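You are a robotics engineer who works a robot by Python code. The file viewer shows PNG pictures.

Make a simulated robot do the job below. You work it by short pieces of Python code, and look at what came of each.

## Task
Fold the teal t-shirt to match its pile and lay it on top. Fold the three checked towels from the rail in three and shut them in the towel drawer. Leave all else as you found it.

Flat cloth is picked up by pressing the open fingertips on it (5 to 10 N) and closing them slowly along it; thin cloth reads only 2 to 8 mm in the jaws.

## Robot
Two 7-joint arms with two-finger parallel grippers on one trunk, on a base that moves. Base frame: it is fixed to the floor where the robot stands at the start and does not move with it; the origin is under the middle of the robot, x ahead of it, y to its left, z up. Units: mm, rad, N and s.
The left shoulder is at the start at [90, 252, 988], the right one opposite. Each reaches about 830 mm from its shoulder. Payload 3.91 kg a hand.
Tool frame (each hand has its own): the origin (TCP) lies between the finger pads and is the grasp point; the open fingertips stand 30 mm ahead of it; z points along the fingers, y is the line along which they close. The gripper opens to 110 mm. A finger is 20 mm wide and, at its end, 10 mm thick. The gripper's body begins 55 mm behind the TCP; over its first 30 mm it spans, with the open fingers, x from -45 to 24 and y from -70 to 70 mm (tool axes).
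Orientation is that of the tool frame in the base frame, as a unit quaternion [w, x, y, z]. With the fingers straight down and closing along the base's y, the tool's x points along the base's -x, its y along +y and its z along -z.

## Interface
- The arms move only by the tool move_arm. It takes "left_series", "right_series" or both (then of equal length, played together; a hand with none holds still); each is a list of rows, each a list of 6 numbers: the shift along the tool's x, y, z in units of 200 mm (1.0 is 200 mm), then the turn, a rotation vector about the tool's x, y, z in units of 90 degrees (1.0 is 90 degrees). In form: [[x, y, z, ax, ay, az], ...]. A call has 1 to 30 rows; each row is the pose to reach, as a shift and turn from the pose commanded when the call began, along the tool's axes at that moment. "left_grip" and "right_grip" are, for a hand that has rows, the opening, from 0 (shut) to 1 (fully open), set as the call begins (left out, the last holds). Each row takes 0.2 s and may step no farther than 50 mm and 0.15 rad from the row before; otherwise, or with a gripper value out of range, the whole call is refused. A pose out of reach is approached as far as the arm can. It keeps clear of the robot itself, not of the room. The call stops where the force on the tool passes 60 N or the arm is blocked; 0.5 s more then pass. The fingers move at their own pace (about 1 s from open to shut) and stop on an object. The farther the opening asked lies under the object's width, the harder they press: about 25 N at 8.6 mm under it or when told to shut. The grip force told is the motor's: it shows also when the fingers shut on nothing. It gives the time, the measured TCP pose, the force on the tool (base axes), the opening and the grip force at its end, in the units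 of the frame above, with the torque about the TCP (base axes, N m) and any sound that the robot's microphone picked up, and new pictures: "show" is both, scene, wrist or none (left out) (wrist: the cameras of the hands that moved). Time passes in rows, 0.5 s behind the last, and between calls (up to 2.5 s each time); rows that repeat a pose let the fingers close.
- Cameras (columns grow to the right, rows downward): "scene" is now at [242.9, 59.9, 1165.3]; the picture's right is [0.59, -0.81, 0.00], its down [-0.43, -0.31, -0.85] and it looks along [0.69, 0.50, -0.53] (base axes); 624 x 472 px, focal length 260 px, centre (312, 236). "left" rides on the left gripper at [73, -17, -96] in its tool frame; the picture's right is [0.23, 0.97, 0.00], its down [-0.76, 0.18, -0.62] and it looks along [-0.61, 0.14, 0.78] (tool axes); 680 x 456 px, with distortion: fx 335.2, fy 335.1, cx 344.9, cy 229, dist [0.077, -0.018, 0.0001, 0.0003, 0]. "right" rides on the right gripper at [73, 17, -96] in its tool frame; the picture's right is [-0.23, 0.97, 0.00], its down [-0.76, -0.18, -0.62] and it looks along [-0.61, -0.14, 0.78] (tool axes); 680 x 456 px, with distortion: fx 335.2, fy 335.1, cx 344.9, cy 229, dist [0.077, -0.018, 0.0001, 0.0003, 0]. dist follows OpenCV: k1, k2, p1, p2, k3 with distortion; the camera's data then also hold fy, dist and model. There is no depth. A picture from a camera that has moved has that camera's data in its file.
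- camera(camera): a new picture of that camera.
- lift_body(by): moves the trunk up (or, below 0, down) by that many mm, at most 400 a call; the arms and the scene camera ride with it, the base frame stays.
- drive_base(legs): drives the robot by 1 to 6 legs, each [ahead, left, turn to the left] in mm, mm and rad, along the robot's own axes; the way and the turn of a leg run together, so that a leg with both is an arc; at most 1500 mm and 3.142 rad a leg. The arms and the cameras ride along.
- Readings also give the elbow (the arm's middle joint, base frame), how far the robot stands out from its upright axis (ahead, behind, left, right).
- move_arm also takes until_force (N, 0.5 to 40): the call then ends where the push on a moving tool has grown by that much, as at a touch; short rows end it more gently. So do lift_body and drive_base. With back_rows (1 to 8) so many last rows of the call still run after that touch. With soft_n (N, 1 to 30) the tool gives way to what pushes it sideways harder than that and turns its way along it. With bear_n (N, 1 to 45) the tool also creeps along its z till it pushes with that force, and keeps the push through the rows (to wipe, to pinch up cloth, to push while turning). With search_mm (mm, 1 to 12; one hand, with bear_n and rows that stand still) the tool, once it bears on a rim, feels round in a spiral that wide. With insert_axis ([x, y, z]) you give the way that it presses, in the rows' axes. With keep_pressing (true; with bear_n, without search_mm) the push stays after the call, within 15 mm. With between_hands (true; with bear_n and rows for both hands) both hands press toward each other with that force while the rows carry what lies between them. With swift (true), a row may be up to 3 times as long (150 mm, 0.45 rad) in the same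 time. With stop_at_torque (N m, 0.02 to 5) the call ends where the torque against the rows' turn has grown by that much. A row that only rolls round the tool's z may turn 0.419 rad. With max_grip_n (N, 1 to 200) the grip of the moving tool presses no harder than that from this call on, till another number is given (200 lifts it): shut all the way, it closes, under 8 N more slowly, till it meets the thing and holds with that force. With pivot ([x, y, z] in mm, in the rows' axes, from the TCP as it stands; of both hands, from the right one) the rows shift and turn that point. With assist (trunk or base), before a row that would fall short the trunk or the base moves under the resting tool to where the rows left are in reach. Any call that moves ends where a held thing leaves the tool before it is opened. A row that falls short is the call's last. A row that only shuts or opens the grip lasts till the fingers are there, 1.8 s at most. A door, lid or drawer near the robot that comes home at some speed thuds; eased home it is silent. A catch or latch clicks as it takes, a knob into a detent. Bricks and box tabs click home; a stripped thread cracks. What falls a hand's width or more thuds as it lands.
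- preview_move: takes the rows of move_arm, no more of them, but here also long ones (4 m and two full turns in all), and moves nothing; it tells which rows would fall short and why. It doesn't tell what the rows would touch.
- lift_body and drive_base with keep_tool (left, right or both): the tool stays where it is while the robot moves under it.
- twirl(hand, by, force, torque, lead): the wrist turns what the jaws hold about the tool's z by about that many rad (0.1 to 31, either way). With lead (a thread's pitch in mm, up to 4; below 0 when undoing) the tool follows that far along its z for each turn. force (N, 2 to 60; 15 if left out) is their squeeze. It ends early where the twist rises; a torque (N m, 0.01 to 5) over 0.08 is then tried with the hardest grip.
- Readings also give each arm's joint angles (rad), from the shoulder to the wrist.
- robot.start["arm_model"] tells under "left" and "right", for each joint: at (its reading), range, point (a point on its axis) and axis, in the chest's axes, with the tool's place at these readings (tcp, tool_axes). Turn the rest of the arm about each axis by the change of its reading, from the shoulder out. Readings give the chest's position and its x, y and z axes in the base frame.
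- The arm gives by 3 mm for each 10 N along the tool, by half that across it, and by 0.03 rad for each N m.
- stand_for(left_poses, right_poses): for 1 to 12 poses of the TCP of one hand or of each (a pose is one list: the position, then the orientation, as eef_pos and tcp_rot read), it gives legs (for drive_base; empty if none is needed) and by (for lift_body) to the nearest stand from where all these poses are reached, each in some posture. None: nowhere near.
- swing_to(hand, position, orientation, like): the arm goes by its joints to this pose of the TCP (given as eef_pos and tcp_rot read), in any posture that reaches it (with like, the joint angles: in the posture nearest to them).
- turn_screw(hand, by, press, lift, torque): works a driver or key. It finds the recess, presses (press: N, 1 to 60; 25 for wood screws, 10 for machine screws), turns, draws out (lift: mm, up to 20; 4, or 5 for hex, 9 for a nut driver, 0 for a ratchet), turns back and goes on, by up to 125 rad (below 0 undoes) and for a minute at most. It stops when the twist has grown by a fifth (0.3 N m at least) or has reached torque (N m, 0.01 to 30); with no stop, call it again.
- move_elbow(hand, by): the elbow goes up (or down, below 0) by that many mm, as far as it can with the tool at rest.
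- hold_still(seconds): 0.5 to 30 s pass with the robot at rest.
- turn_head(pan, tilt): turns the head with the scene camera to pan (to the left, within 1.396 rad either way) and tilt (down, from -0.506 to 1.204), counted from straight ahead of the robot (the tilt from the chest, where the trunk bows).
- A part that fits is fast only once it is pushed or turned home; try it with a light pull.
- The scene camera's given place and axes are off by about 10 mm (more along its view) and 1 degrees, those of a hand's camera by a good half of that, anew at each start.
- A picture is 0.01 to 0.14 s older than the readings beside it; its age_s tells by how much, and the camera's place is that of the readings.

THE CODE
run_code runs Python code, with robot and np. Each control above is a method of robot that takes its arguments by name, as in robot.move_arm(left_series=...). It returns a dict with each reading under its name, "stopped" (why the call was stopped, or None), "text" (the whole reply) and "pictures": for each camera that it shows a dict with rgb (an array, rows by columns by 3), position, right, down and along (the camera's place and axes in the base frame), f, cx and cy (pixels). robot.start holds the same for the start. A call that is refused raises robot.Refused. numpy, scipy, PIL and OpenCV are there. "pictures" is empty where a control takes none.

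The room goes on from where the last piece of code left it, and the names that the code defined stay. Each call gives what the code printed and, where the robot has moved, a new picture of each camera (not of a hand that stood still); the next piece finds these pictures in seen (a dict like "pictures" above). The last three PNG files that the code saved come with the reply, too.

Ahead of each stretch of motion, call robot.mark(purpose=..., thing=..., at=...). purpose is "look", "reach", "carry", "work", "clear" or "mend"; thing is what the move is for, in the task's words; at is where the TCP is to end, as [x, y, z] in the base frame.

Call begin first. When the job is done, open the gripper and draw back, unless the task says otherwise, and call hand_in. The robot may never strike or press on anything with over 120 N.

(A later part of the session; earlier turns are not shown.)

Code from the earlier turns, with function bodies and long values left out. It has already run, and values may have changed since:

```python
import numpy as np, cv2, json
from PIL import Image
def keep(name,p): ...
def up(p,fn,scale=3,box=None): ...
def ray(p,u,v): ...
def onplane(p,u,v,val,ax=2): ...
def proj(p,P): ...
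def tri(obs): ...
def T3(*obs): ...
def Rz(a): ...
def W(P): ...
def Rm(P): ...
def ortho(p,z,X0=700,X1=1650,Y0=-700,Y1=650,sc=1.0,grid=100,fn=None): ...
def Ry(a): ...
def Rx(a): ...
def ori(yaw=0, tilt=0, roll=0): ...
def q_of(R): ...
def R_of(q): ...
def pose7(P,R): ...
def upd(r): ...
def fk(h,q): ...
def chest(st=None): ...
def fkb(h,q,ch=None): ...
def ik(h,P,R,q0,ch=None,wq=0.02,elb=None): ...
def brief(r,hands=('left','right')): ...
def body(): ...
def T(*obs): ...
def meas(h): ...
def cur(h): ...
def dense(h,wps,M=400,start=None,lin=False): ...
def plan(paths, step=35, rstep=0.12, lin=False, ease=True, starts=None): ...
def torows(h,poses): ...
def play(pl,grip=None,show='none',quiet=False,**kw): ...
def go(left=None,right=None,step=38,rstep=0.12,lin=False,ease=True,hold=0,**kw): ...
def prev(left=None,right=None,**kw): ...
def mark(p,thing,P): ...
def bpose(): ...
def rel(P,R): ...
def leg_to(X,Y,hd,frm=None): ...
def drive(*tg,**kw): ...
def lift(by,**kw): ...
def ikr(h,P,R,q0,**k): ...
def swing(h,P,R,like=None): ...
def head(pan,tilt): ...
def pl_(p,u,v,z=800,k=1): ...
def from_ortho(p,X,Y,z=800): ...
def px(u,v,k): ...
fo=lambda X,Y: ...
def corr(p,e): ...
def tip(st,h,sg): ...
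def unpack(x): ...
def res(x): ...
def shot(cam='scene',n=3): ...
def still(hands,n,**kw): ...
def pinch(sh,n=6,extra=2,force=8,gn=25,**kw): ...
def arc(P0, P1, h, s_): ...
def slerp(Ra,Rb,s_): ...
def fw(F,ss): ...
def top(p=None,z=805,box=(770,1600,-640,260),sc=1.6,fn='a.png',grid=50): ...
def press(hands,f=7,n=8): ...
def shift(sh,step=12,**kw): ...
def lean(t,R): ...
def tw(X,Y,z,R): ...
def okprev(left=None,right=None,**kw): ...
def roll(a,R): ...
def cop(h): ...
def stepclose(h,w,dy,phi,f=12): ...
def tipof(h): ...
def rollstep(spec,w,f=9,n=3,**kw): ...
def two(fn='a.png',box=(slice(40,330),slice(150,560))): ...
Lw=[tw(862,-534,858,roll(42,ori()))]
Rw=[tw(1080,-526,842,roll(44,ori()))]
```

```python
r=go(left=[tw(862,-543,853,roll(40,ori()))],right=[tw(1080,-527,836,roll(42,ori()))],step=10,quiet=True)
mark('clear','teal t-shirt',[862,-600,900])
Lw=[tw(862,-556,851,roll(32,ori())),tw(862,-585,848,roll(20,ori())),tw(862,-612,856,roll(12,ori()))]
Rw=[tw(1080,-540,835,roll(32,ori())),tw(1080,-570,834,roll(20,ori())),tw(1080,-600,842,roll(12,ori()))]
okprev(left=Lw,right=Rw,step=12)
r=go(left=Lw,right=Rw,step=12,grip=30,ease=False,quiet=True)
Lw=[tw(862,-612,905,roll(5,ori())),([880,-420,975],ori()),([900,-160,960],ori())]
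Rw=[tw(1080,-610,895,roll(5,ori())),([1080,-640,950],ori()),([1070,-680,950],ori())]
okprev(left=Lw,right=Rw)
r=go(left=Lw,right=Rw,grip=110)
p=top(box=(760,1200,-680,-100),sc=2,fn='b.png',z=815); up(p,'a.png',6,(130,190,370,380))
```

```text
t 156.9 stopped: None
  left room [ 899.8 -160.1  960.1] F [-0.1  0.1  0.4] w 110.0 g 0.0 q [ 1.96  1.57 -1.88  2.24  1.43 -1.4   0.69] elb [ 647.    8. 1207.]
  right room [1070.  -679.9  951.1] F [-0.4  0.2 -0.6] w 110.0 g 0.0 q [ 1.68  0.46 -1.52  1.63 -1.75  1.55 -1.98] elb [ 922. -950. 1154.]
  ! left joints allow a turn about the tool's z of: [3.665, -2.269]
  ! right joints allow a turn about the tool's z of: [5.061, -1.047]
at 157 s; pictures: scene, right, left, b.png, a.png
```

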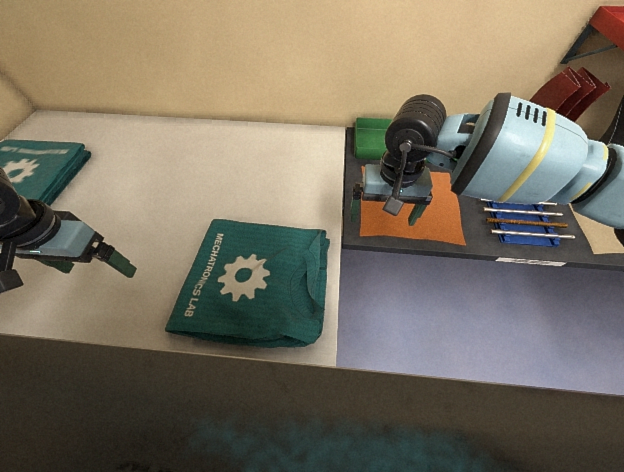

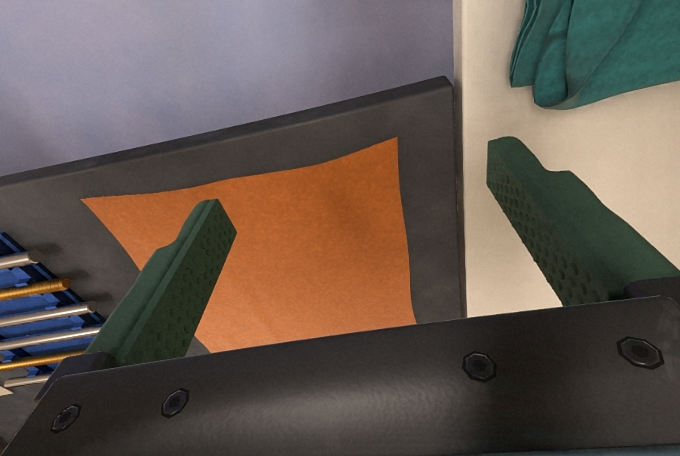

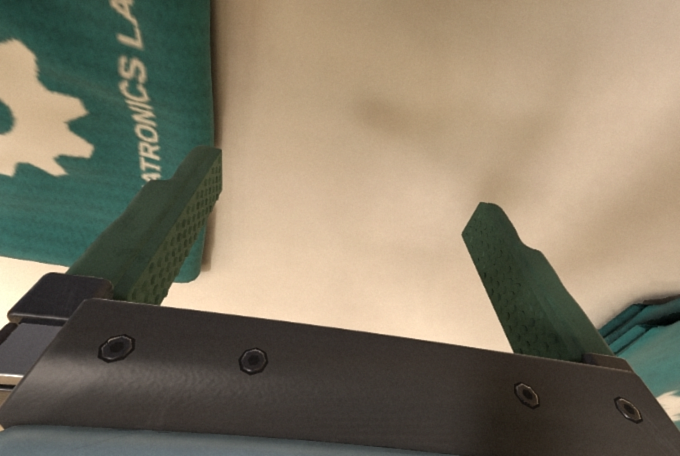

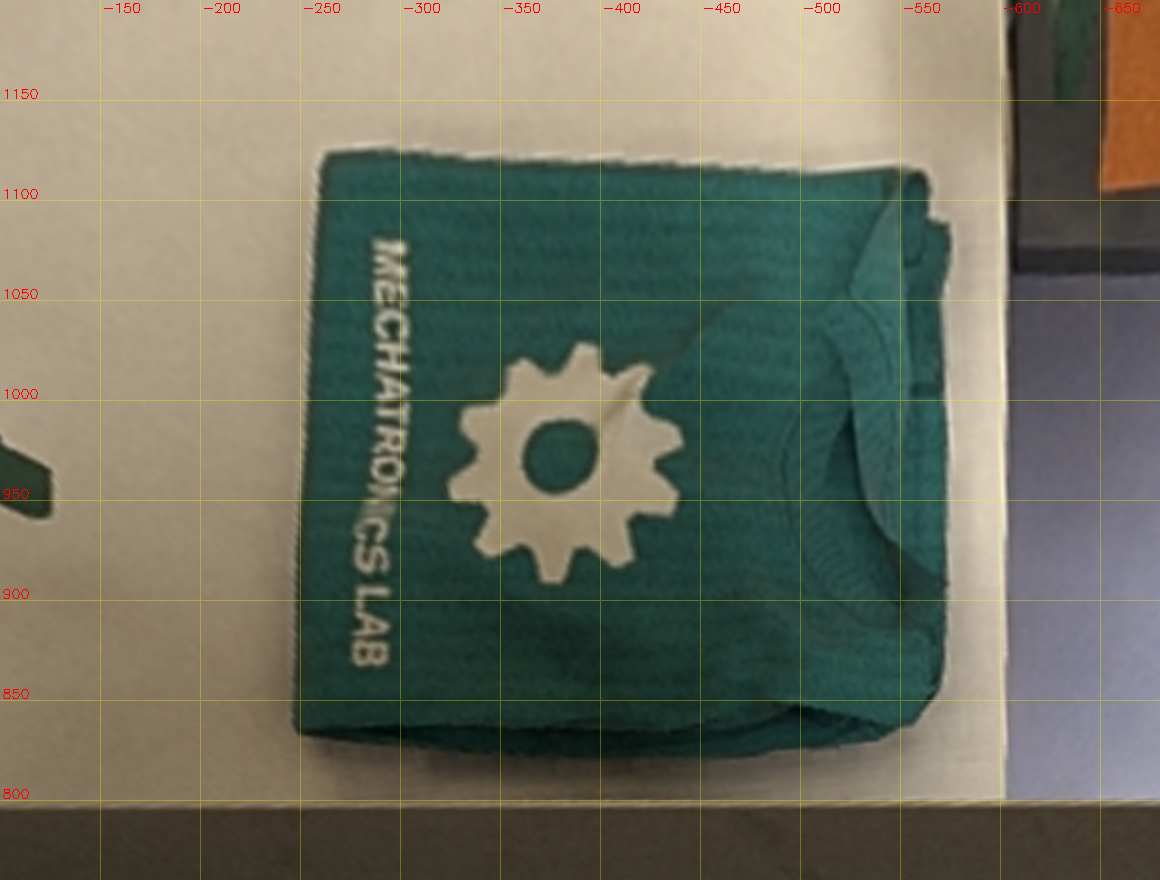

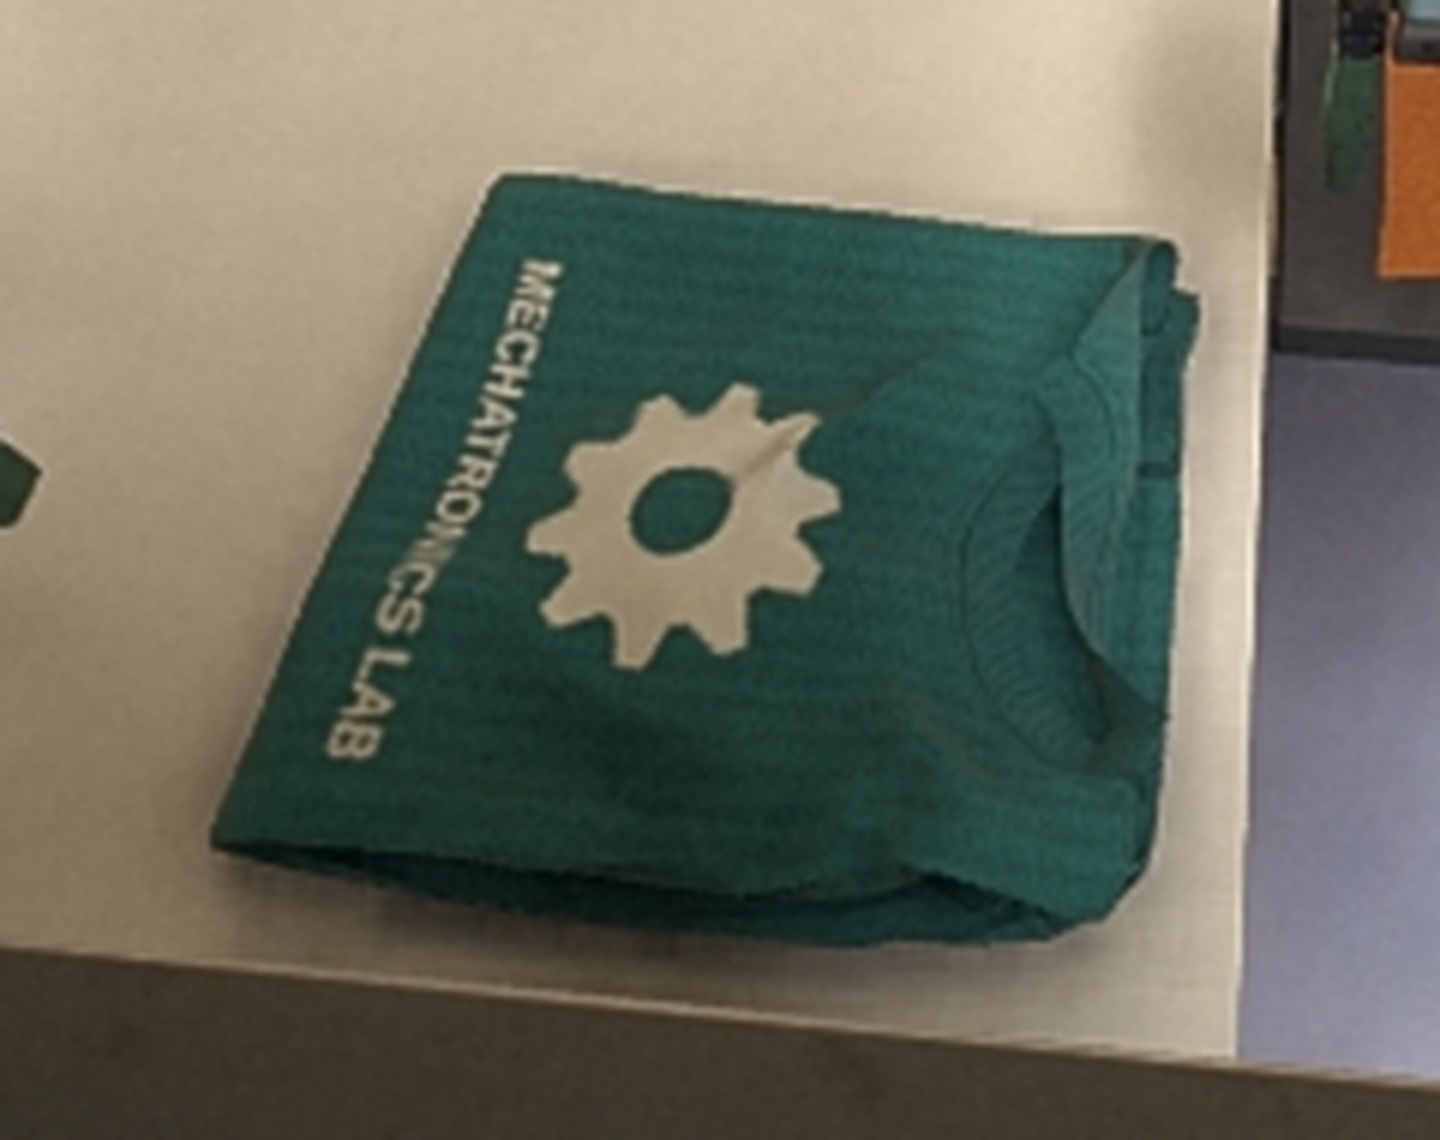

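```python
pS=p
mark('reach','teal t-shirt',[1030,-540,860])
Rw=[([1000,-560,925],ori(35))]
okprev(right=Rw)
r=go(right=Rw,grip=60)
pR=shot('right'); up(pR,'a.png',2.5)
```

```text
t 158.6 stopped: None
  right room [ 999.2 -560.   925.8] F [-0.8 -0.4 -0.3] w 60.2 g 0.0 q [ 1.65  0.19 -1.6   1.66 -1.8   1.52 -2.28] elb [ 941. -861. 1139.]
  ! right joints allow a turn about the tool's z of: [5.411, -0.698]
at 159 s; pictures: scene, right, a.png
```

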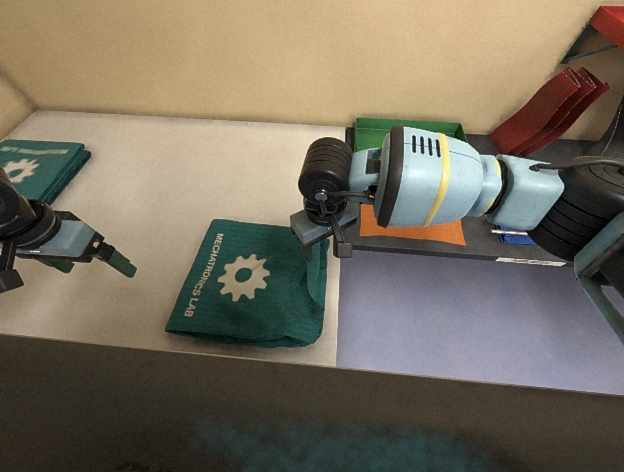

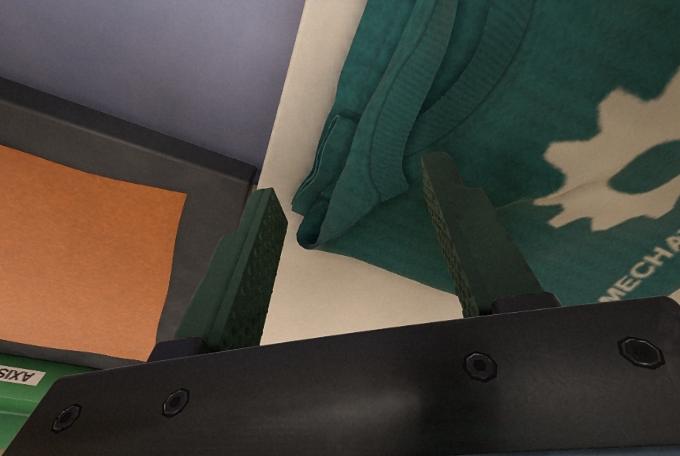

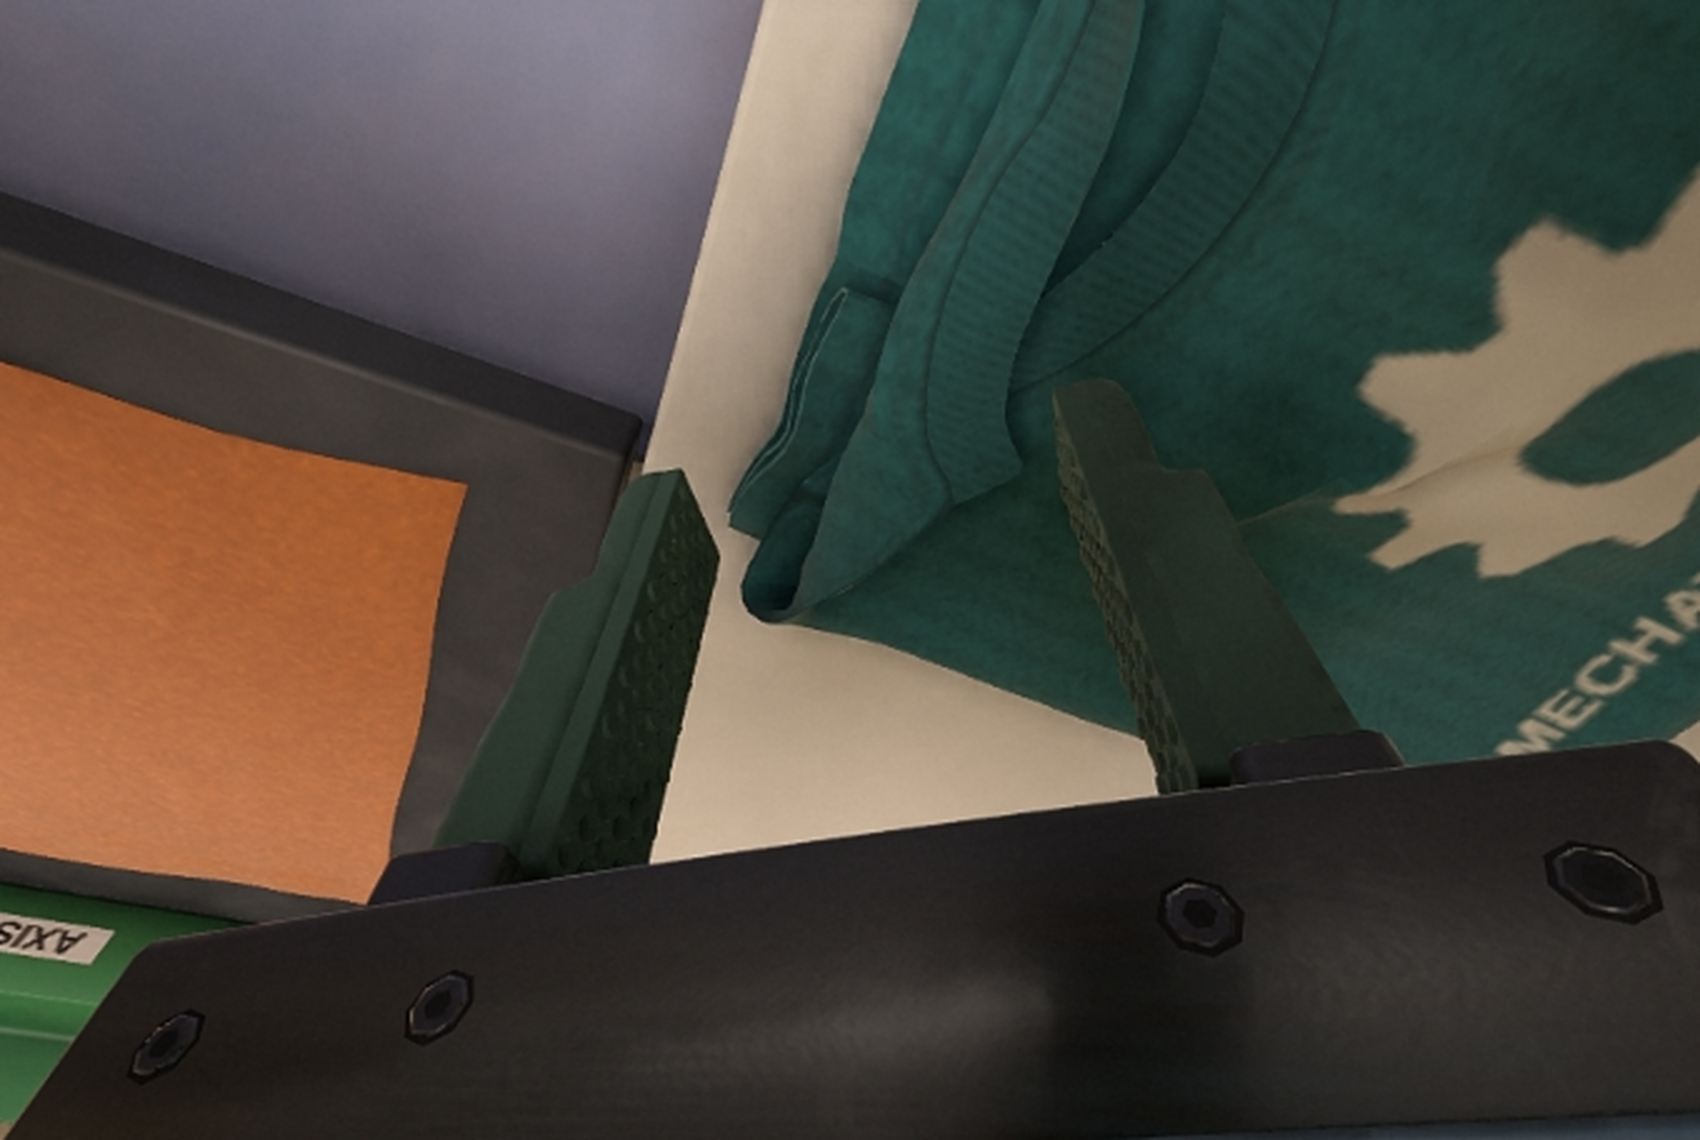

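```python
def zc(u,v,k,o=(0,0)): return ((u+.5)/k-.5+o[0],(v+.5)/k-.5+o[1])
def tr(a,b,*more):
    X,e=tri([a,b,*more]); return Rm(X).round(1),e
for n,(a,b) in {'collar pt':((1020,472),(1033,391)),'seam':((952,505),(1073,355)),'tooth':((1337,503),(818,420)),'tooth2':((1360,388),(838,505)),'corner':((790,612),(1143,243)),'hem':((729,525),(1197,295))}.items():
    print(n,tr((pR,*zc(*a,2.5)),(pS,*zc(*b,6,(130,190)))))
```

```text
collar pt (array([1021.9, -513. ,  843.8]), [1.1, 1.1])
seam (array([1031.7, -527.6,  854.6]), [0.1, 0.1])
tooth (array([1005.2, -431.1,  836.2]), [0.5, 0.5])
tooth2 (array([ 978.2, -441.6,  824.9]), [3.0, 3.0])
corner (array([1100.4, -548.6,  830.8]), [1.6, 1.6])
hem (array([1087.2, -573.1,  815.2]), [1.1, 1.1])
at 159 s; pictures: none, as the robot has not moved
```

```python
Rg=roll(-45,ori()); tipc=np.array([1020,-533,849.])
Rw=[tw(1015,-505,895,roll(-35,ori(8))),tw(*(tipc+[0,34,8]),Rg),tw(*(tipc+[0,16,1]),Rg),tw(*tipc,Rg)]
R2=[tw(1020,-555,858,roll(-10,ori())),tw(1020,-580,848,roll(15,ori())),tw(1020,-592,836,roll(28,ori()))]
okprev(right=Rw+R2)
r=go(right=Rw[:2],grip=30,step=25,quiet=True)
r=go(right=Rw[2:],step=10)
up(shot('right'),'a.png',3,(150,20,600,330))
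```

```text
Traceback (most recent call last):
  File "code58", line 5, in <module>
    okprev(right=Rw+R2)
    ~~~~~~^^^^^^^^^^^^^
  File "code30", line 10, in okprev
    if 'every row is in reach' not in t: raise Exception(t)
                                         ^^^^^^^^^^^^^^^^^^
Exception: right hand would fall short: row 8, 9, 10, 11, 12 (row 8: the arm would meet the robot's body; short by 10.0 mm and 0.14 rad; another posture of the arm reaches the last pose; with assist the robot looks for a place from which the rows are in reach)
at 159 s; pictures: scene
```

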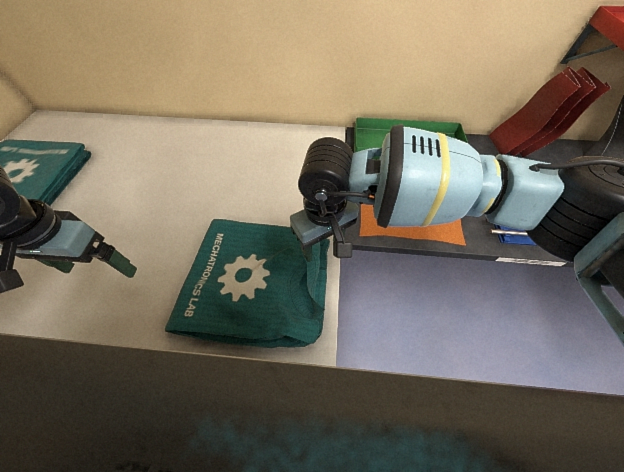

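```python
Lw=[([950,-330,945],roll(-20,ori())),tw(1015,-470,885,roll(-42,ori())),tw(*(tipc+[0,36,10]),Rg)]
Rw=[([1010,-650,950],ori(15)),([1000,-760,950],ori(0)),([1000,-790,950],ori(0))]
L3=[tw(*tipc,Rg)]+R2
okprev(left=Lw+L3,right=Rw+[Rw[-1]]*4)
r=go(left=Lw,right=Rw,grip={'left':30,'right':110},step=35)
pL=shot('left'); up(pL,'a.png',2.5)
```

```text
t 161.5 stopped: None
  left room [1019.9 -476.6  880.5] F [-0.3 -0.1 -0.1] w 29.8 g 0.1 q [ 1.58  0.79 -1.78  1.78  1.92 -0.59  0.63] elb [ 858. -107. 1133.]
  right room [1000.  -790.4  950.8] F [-0.4 -0.2 -0.6] w 109.8 g 0.0 q [ 1.64  0.86 -1.51  2.02 -1.76  1.52 -1.98] elb [  851. -1061.  1159.]
  ! left joints allow a turn about the tool's z of: [3.665, -2.967]
  ! right joints allow a turn about the tool's z of: [5.061, -1.047]
at 161 s; pictures: scene, right, left, a.png
```

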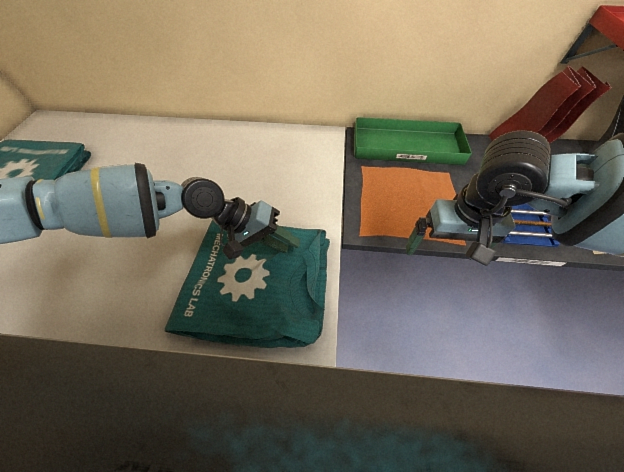

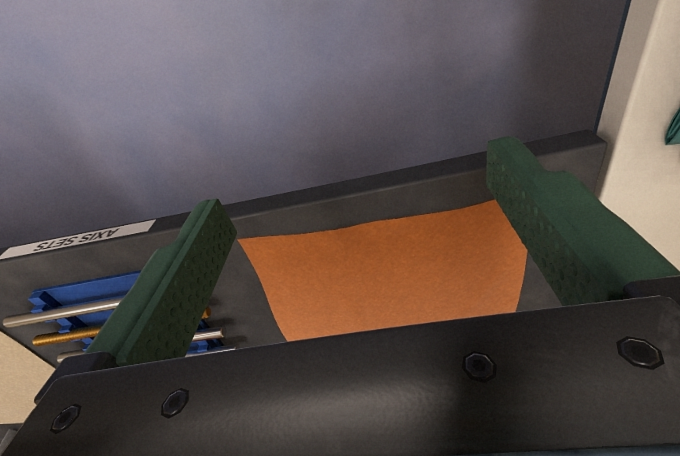

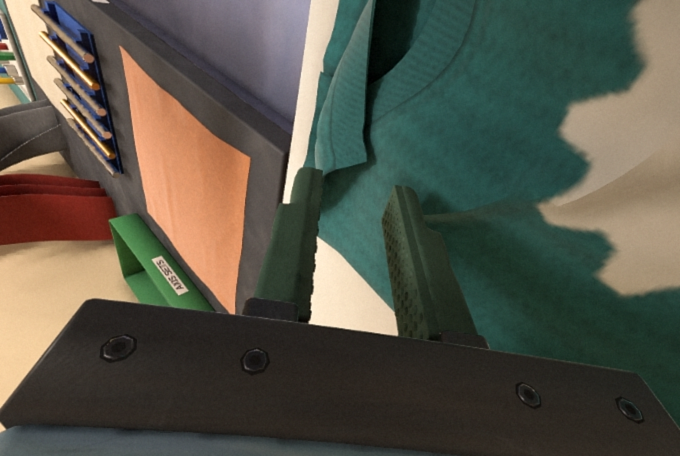

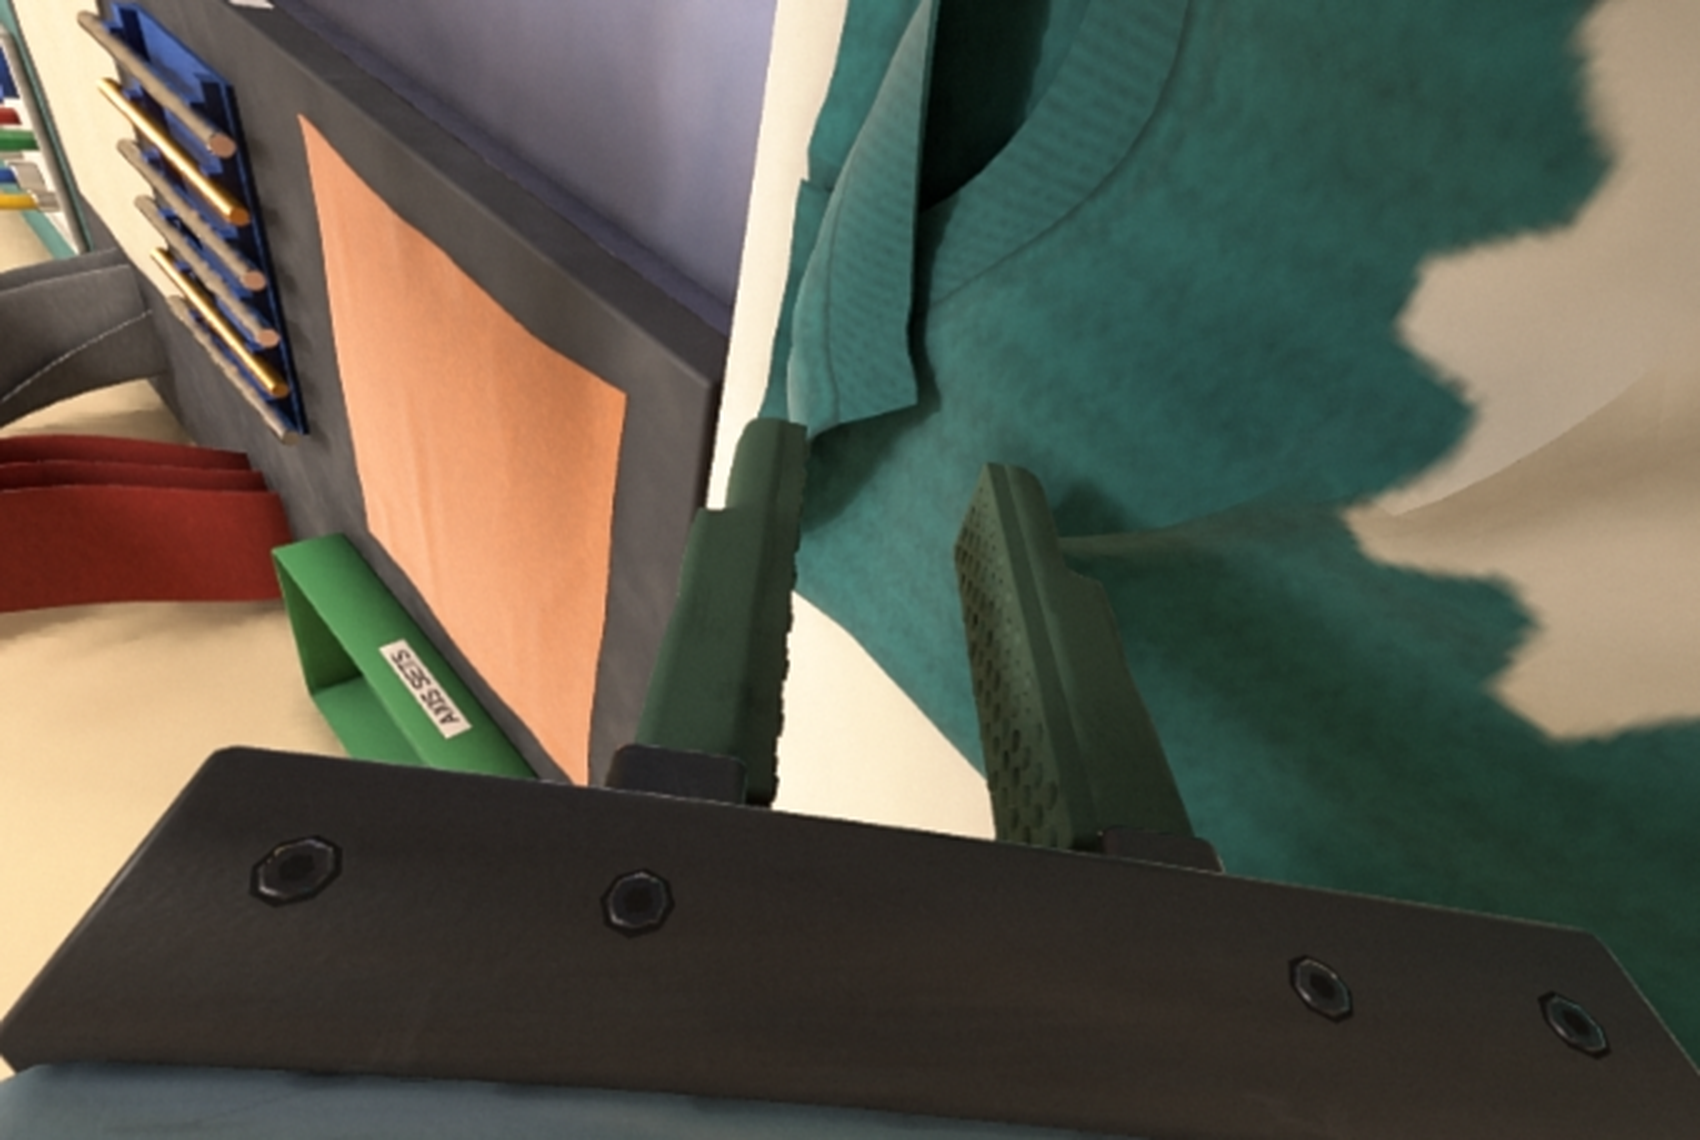

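```python
for n,(a,b,c) in {'collar pt':((1020,472),(1033,391),(917,402)),'seam':((952,505),(1073,355),(838,422)),'tooth':((1337,503),(818,420),(1340,510))}.items():
    print(n,tr((pR,*zc(*a,2.5)),(pL,*zc(*c,2.5))),tr((pR,*zc(*a,2.5)),(pS,*zc(*b,6,(130,190))),(pL,*zc(*c,2.5))))
# chest height from matching the collar seam line in both hand views
ims=[]
for z in (826,834,842):
    a=ortho(pL,z,940,1080,-570,-450,sc=4,grid=20);b=ortho(pR,z,940,1080,-570,-450,sc=4,grid=20)
    ims.append(np.vstack([a,b]))
im=np.hstack(ims).astype(float); Image.fromarray(np.clip(im*1.7,0,255).astype(np.uint8)).save('a.png')
```

```text
collar pt (array([1025.7, -508.8,  833. ]), [2.5, 2.5]) (array([1026.3, -510.1,  832.4]), [2.8, 2.0, 2.8])
seam (array([1037.3, -522.8,  838.7]), [3.2, 3.2]) (array([1038.8, -524.4,  838.2]), [2.9, 3.0, 4.1])
tooth (array([1001.5, -434.4,  839.4]), [2.8, 2.8]) (array([1001.8, -433.6,  839.7]), [2.5, 1.6, 3.4])
at 161 s; pictures: a.png
```

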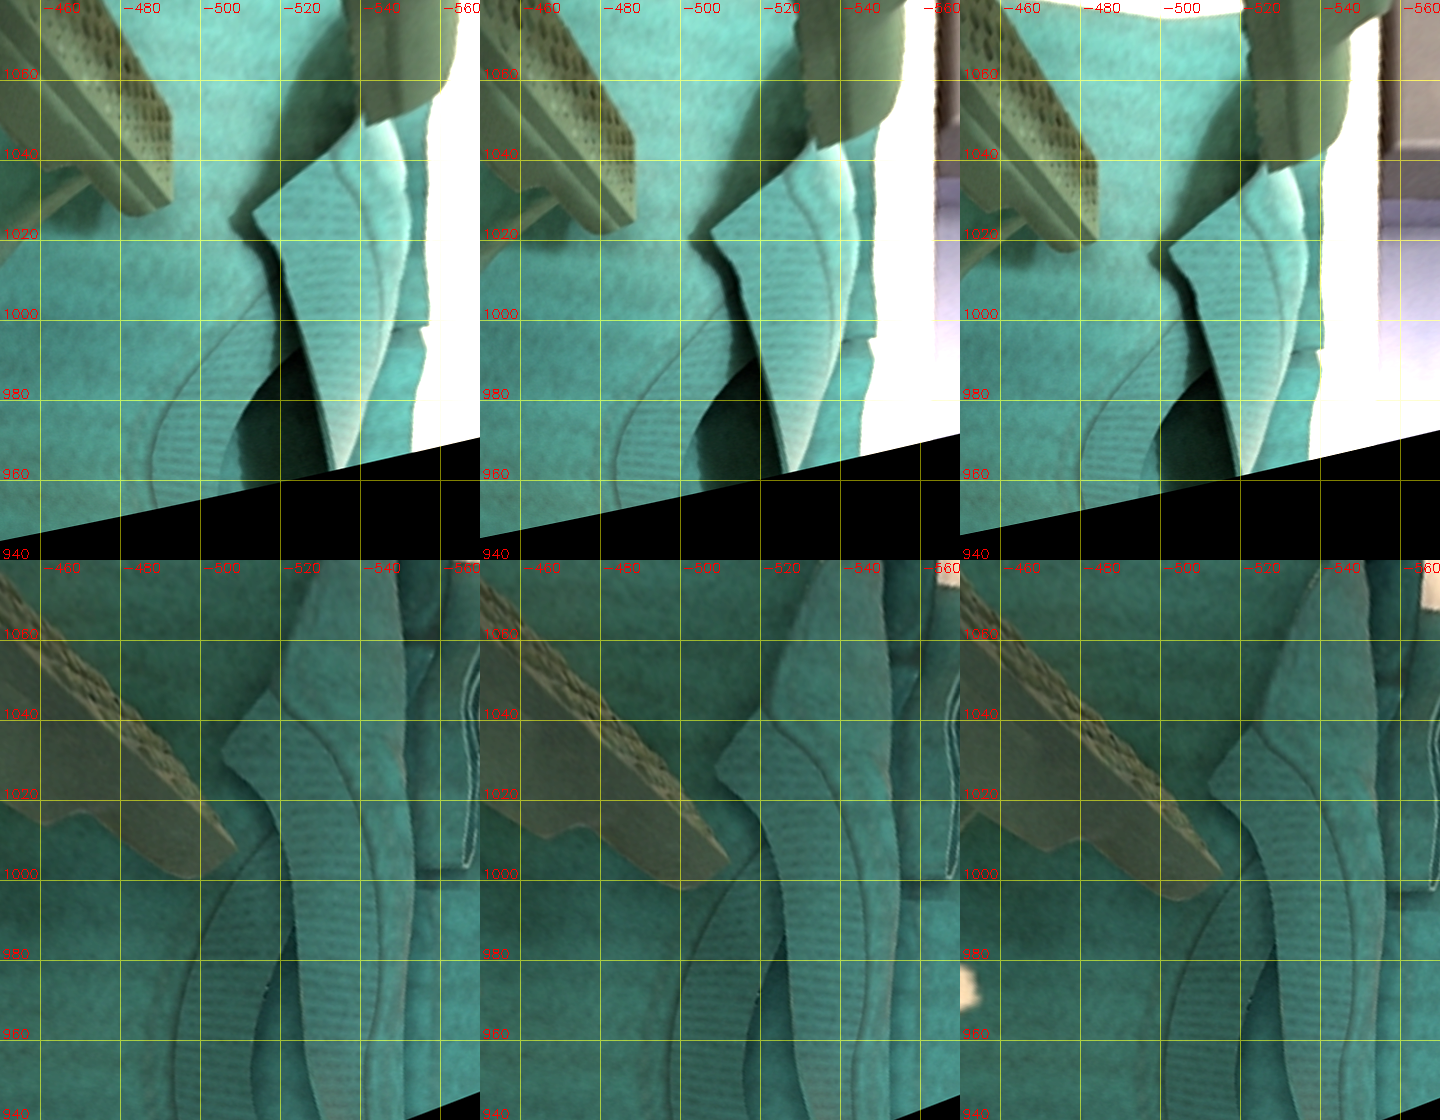

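```python
tipc=np.array([1013,-536.5,837.])
mark('work','teal t-shirt',[1015,-592,860])
r=go(left=[tw(*(tipc+[0,22,4]),Rg),tw(*(tipc+[0,12,0]),Rg),tw(*tipc,Rg)],step=9)
up(shot('left'),'a.png',3,(150,20,600,330))
```

```text
t 163.4 stopped: None
  left room [1013.2 -514.9  858.4] F [ 0.2  0.2 -0.3] w 29.8 g 0.1 q [ 1.55  0.69 -1.82  1.75  1.82 -0.52  0.74] elb [ 876. -135. 1119.]
  ! left joints allow a turn about the tool's z of: [3.665, -2.967]
at 163 s; pictures: scene, left, a.png
```

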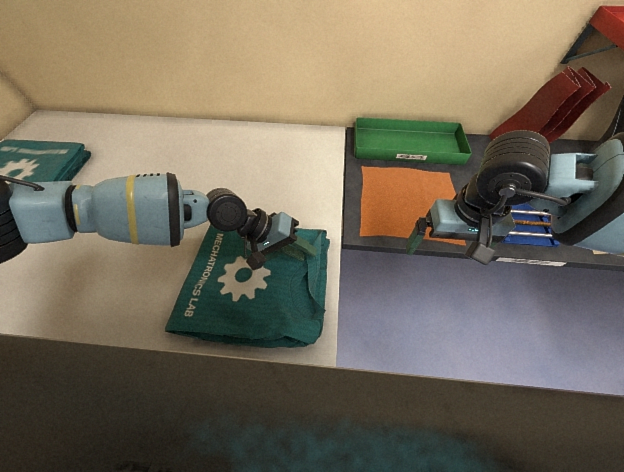

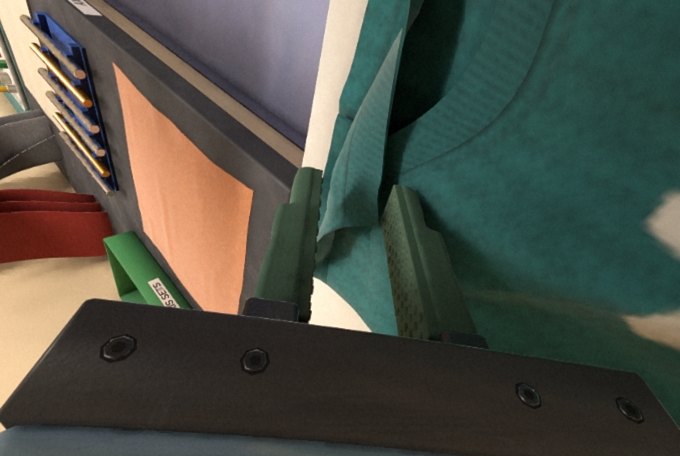

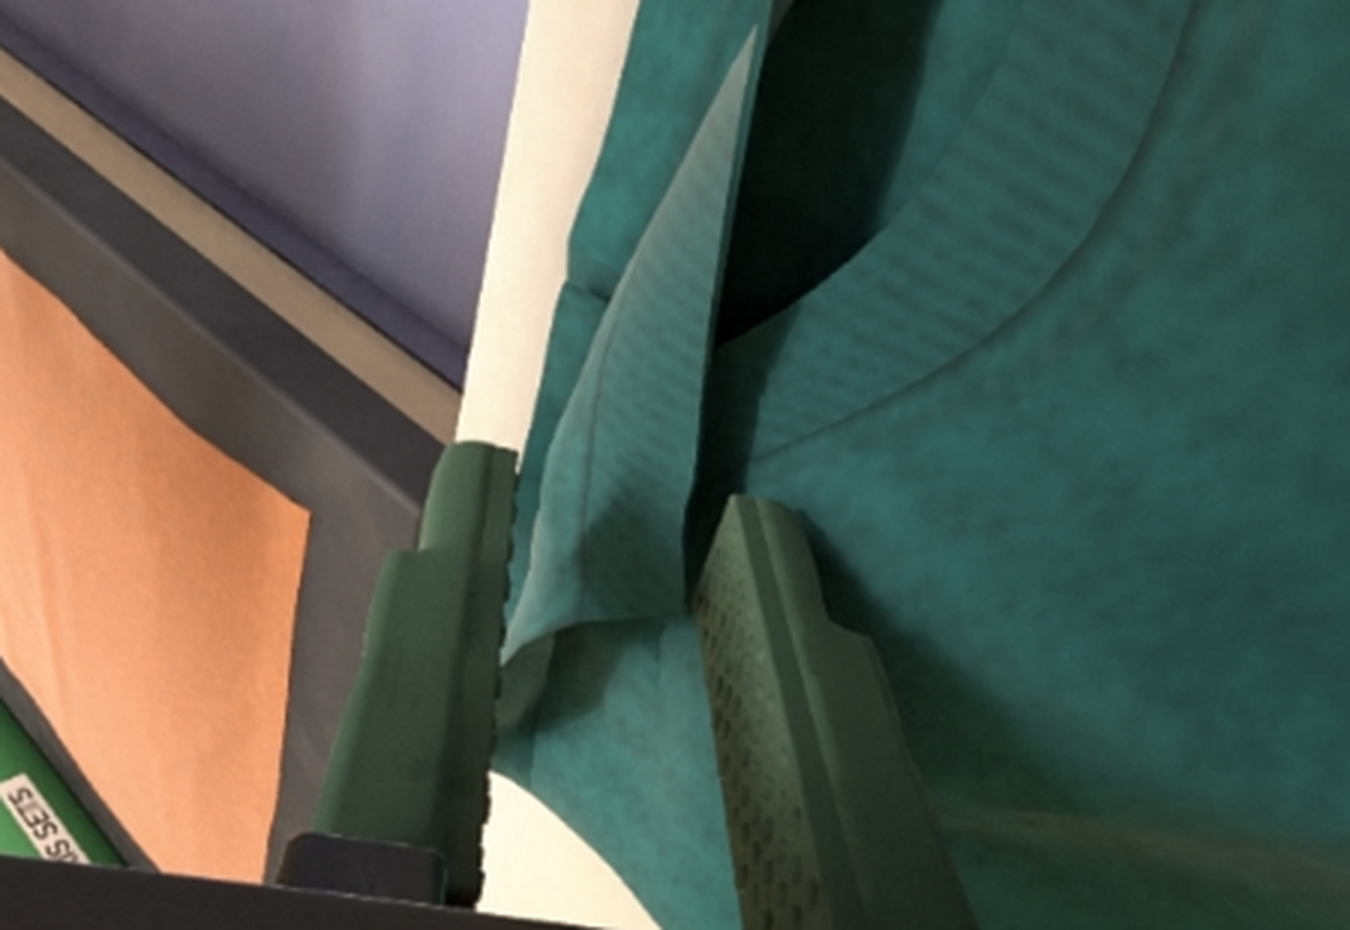

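```python
tipc2=tipc+[2,-8,0]
r=play({'left':[tw(*(tipc+[1,-4,0]),Rg),tw(*tipc2,Rg)]},quiet=True)
r=still(('left',),2,grip=0)
up(shot('left'),'a.png',3,(150,20,600,330))
```

```text
t 165.2 stopped: None
  left room [1015.3 -523.7  858.3] F [-0.3  0.2 -0.3] w 2.2 g 25.0 q [ 1.55  0.66 -1.82  1.74  1.81 -0.52  0.76] elb [ 881. -142. 1118.]
  ! left joints allow a turn about the tool's z of: [3.665, -2.967]
at 165 s; pictures: scene, left, a.png
```

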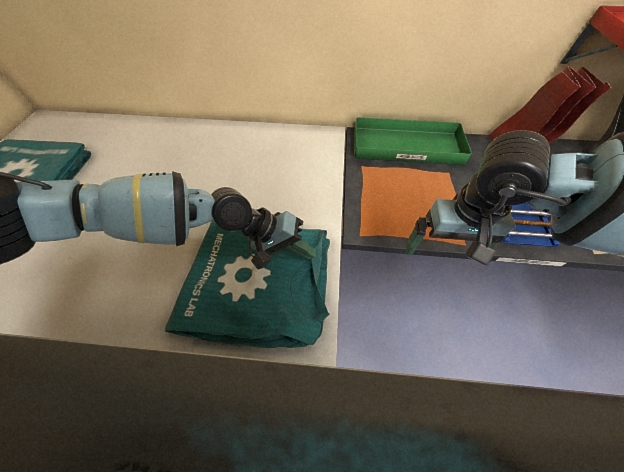

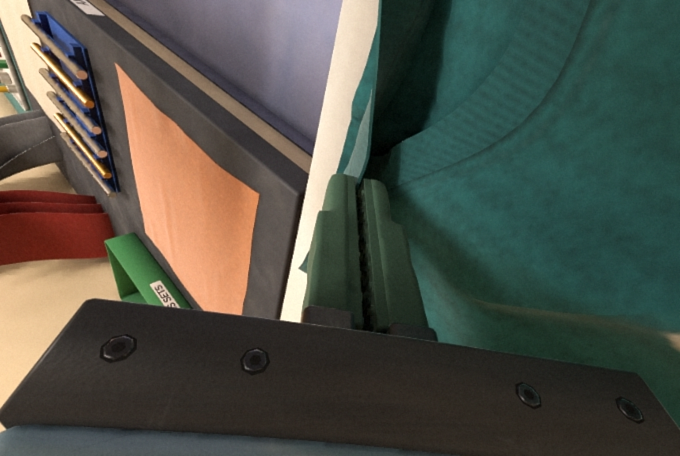

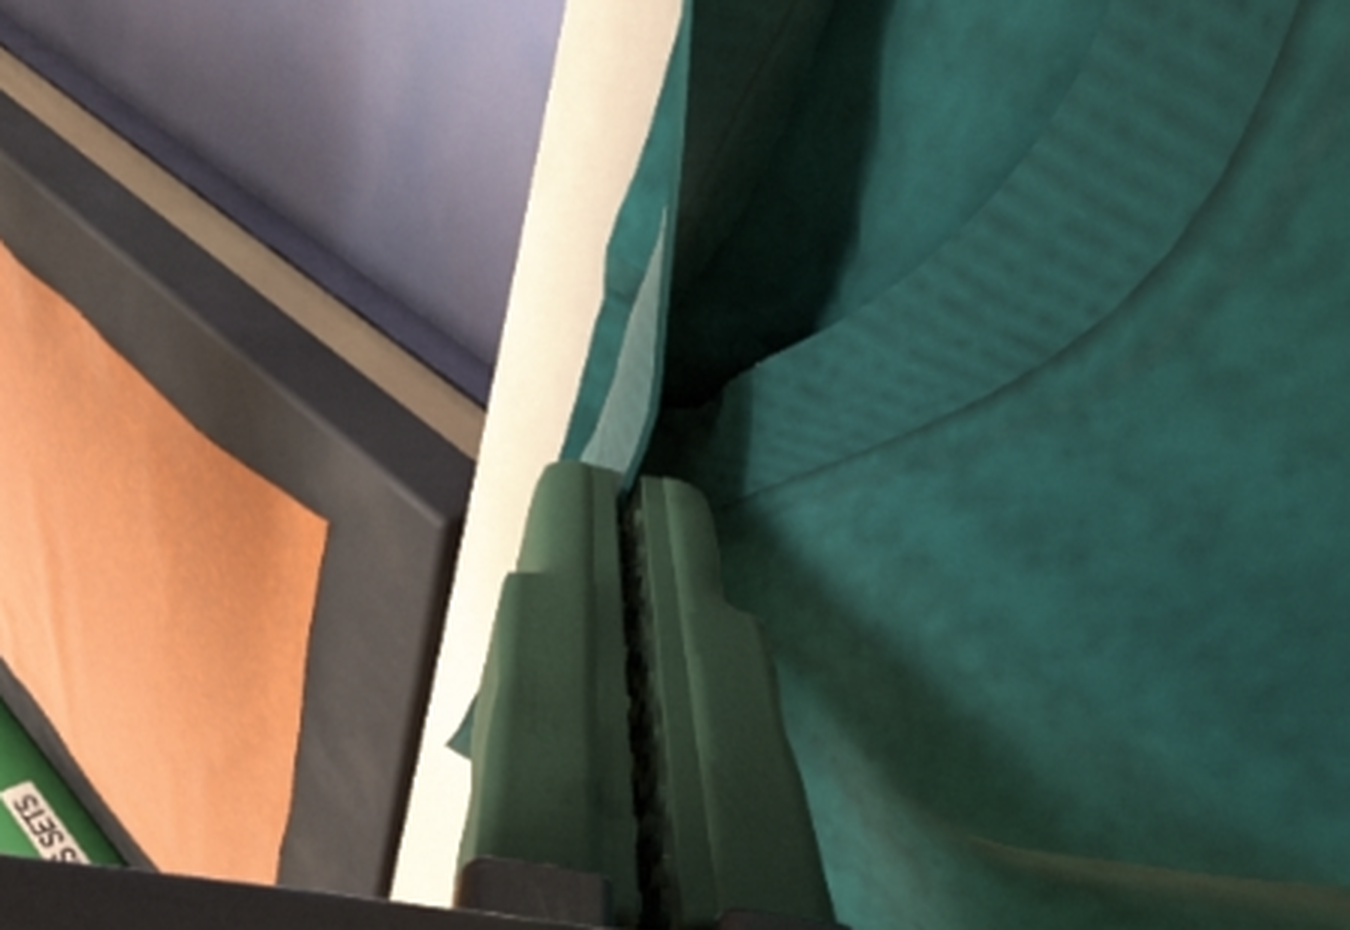

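```python
Lw=[tw(1020,-568,858,roll(-15,ori())),tw(1024,-594,850,roll(10,ori())),tw(1027,-611,830,roll(25,ori()))]
L2=[tw(1027,-622,832,roll(25,ori())),tw(1027,-635,850,roll(20,ori()))]
okprev(left=Lw+L2,step=14)
r=go(left=Lw,step=14)
pa=shot('left')
mark('clear','teal t-shirt',[900,-570,925])
r=go(left=L2,grip=24,step=10,quiet=True)
Lw=[tw(1000,-625,895,roll(8,ori(5))),([890,-575,925],ori(25))]
okprev(left=Lw)
r=go(left=Lw,grip=40)
pL=shot('left'); up(pL,'a.png',2.5)
```

```text
Traceback (most recent call last):
  File "code63", line 4, in <module>
    okprev(left=Lw+L2,step=14)
    ~~~~~~^^^^^^^^^^^^^^^^^^^^
  File "code30", line 10, in okprev
    if 'every row is in reach' not in t: raise Exception(t)
                                         ^^^^^^^^^^^^^^^^^^
Exception: left hand would fall short: row 12, 13, 14, 15 (row 12: the arm would meet the robot's body; short by 6.0 mm and 0.035 rad; the last pose is in reach with the trunk moved by -50.0 mm; with assist the robot looks for a place from which the rows are in reach)
at 165 s; pictures: scene
```

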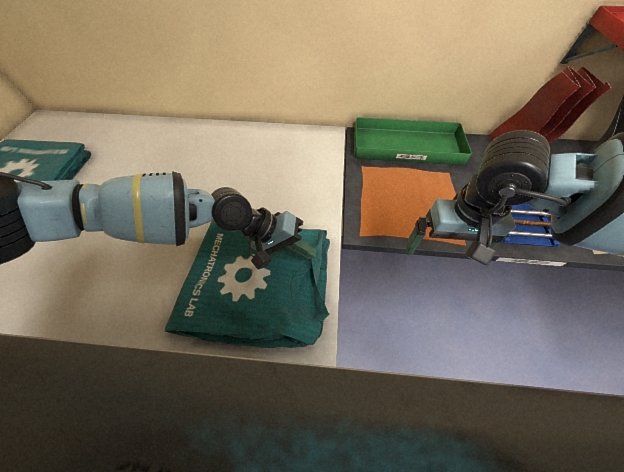

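```python
Lw=[tw(1020,-568,858,roll(-20,ori())),tw(1024,-594,850,roll(0,ori())),tw(1027,-611,832,roll(10,ori()))]
L2=[tw(1027,-622,834,roll(8,ori())),tw(1027,-635,850,roll(4,ori()))]
L3=[tw(1000,-625,895,roll(0,ori(5))),([890,-575,925],ori(25))]
okprev(left=Lw+L2+L3,step=14)
r=go(left=Lw,step=14)
pa=shot('left')
mark('clear','teal t-shirt',[890,-575,925])
r=go(left=L2,grip=24,step=10,quiet=True)
r=go(left=L3,grip=40)
pL=shot('left'); up(pL,'a.png',2.5)
```

```text
t 167.6 stopped: None
  left room [1027.1 -617.   861.1] F [-0.3  0.7  0.2] w 2.2 g 24.3 q [ 1.86 -0.12 -2.11  1.28  1.69 -1.23  1.38] elb [ 944. -390. 1195.]
  ! left joints allow a turn about the tool's z of: [4.363, -1.571]
t 170.7 stopped: None
  left room [ 889.6 -575.7  924.9] F [-0.2  0.1 -0.1] w 40.2 g 0.0 q [ 2.07  0.11 -2.07  2.05  1.53 -1.06  2.34] elb [ 947. -312. 1266.]
  ! left joints allow a turn about the tool's z of: [5.236, -0.698]
at 171 s; pictures: scene, left, a.png
```

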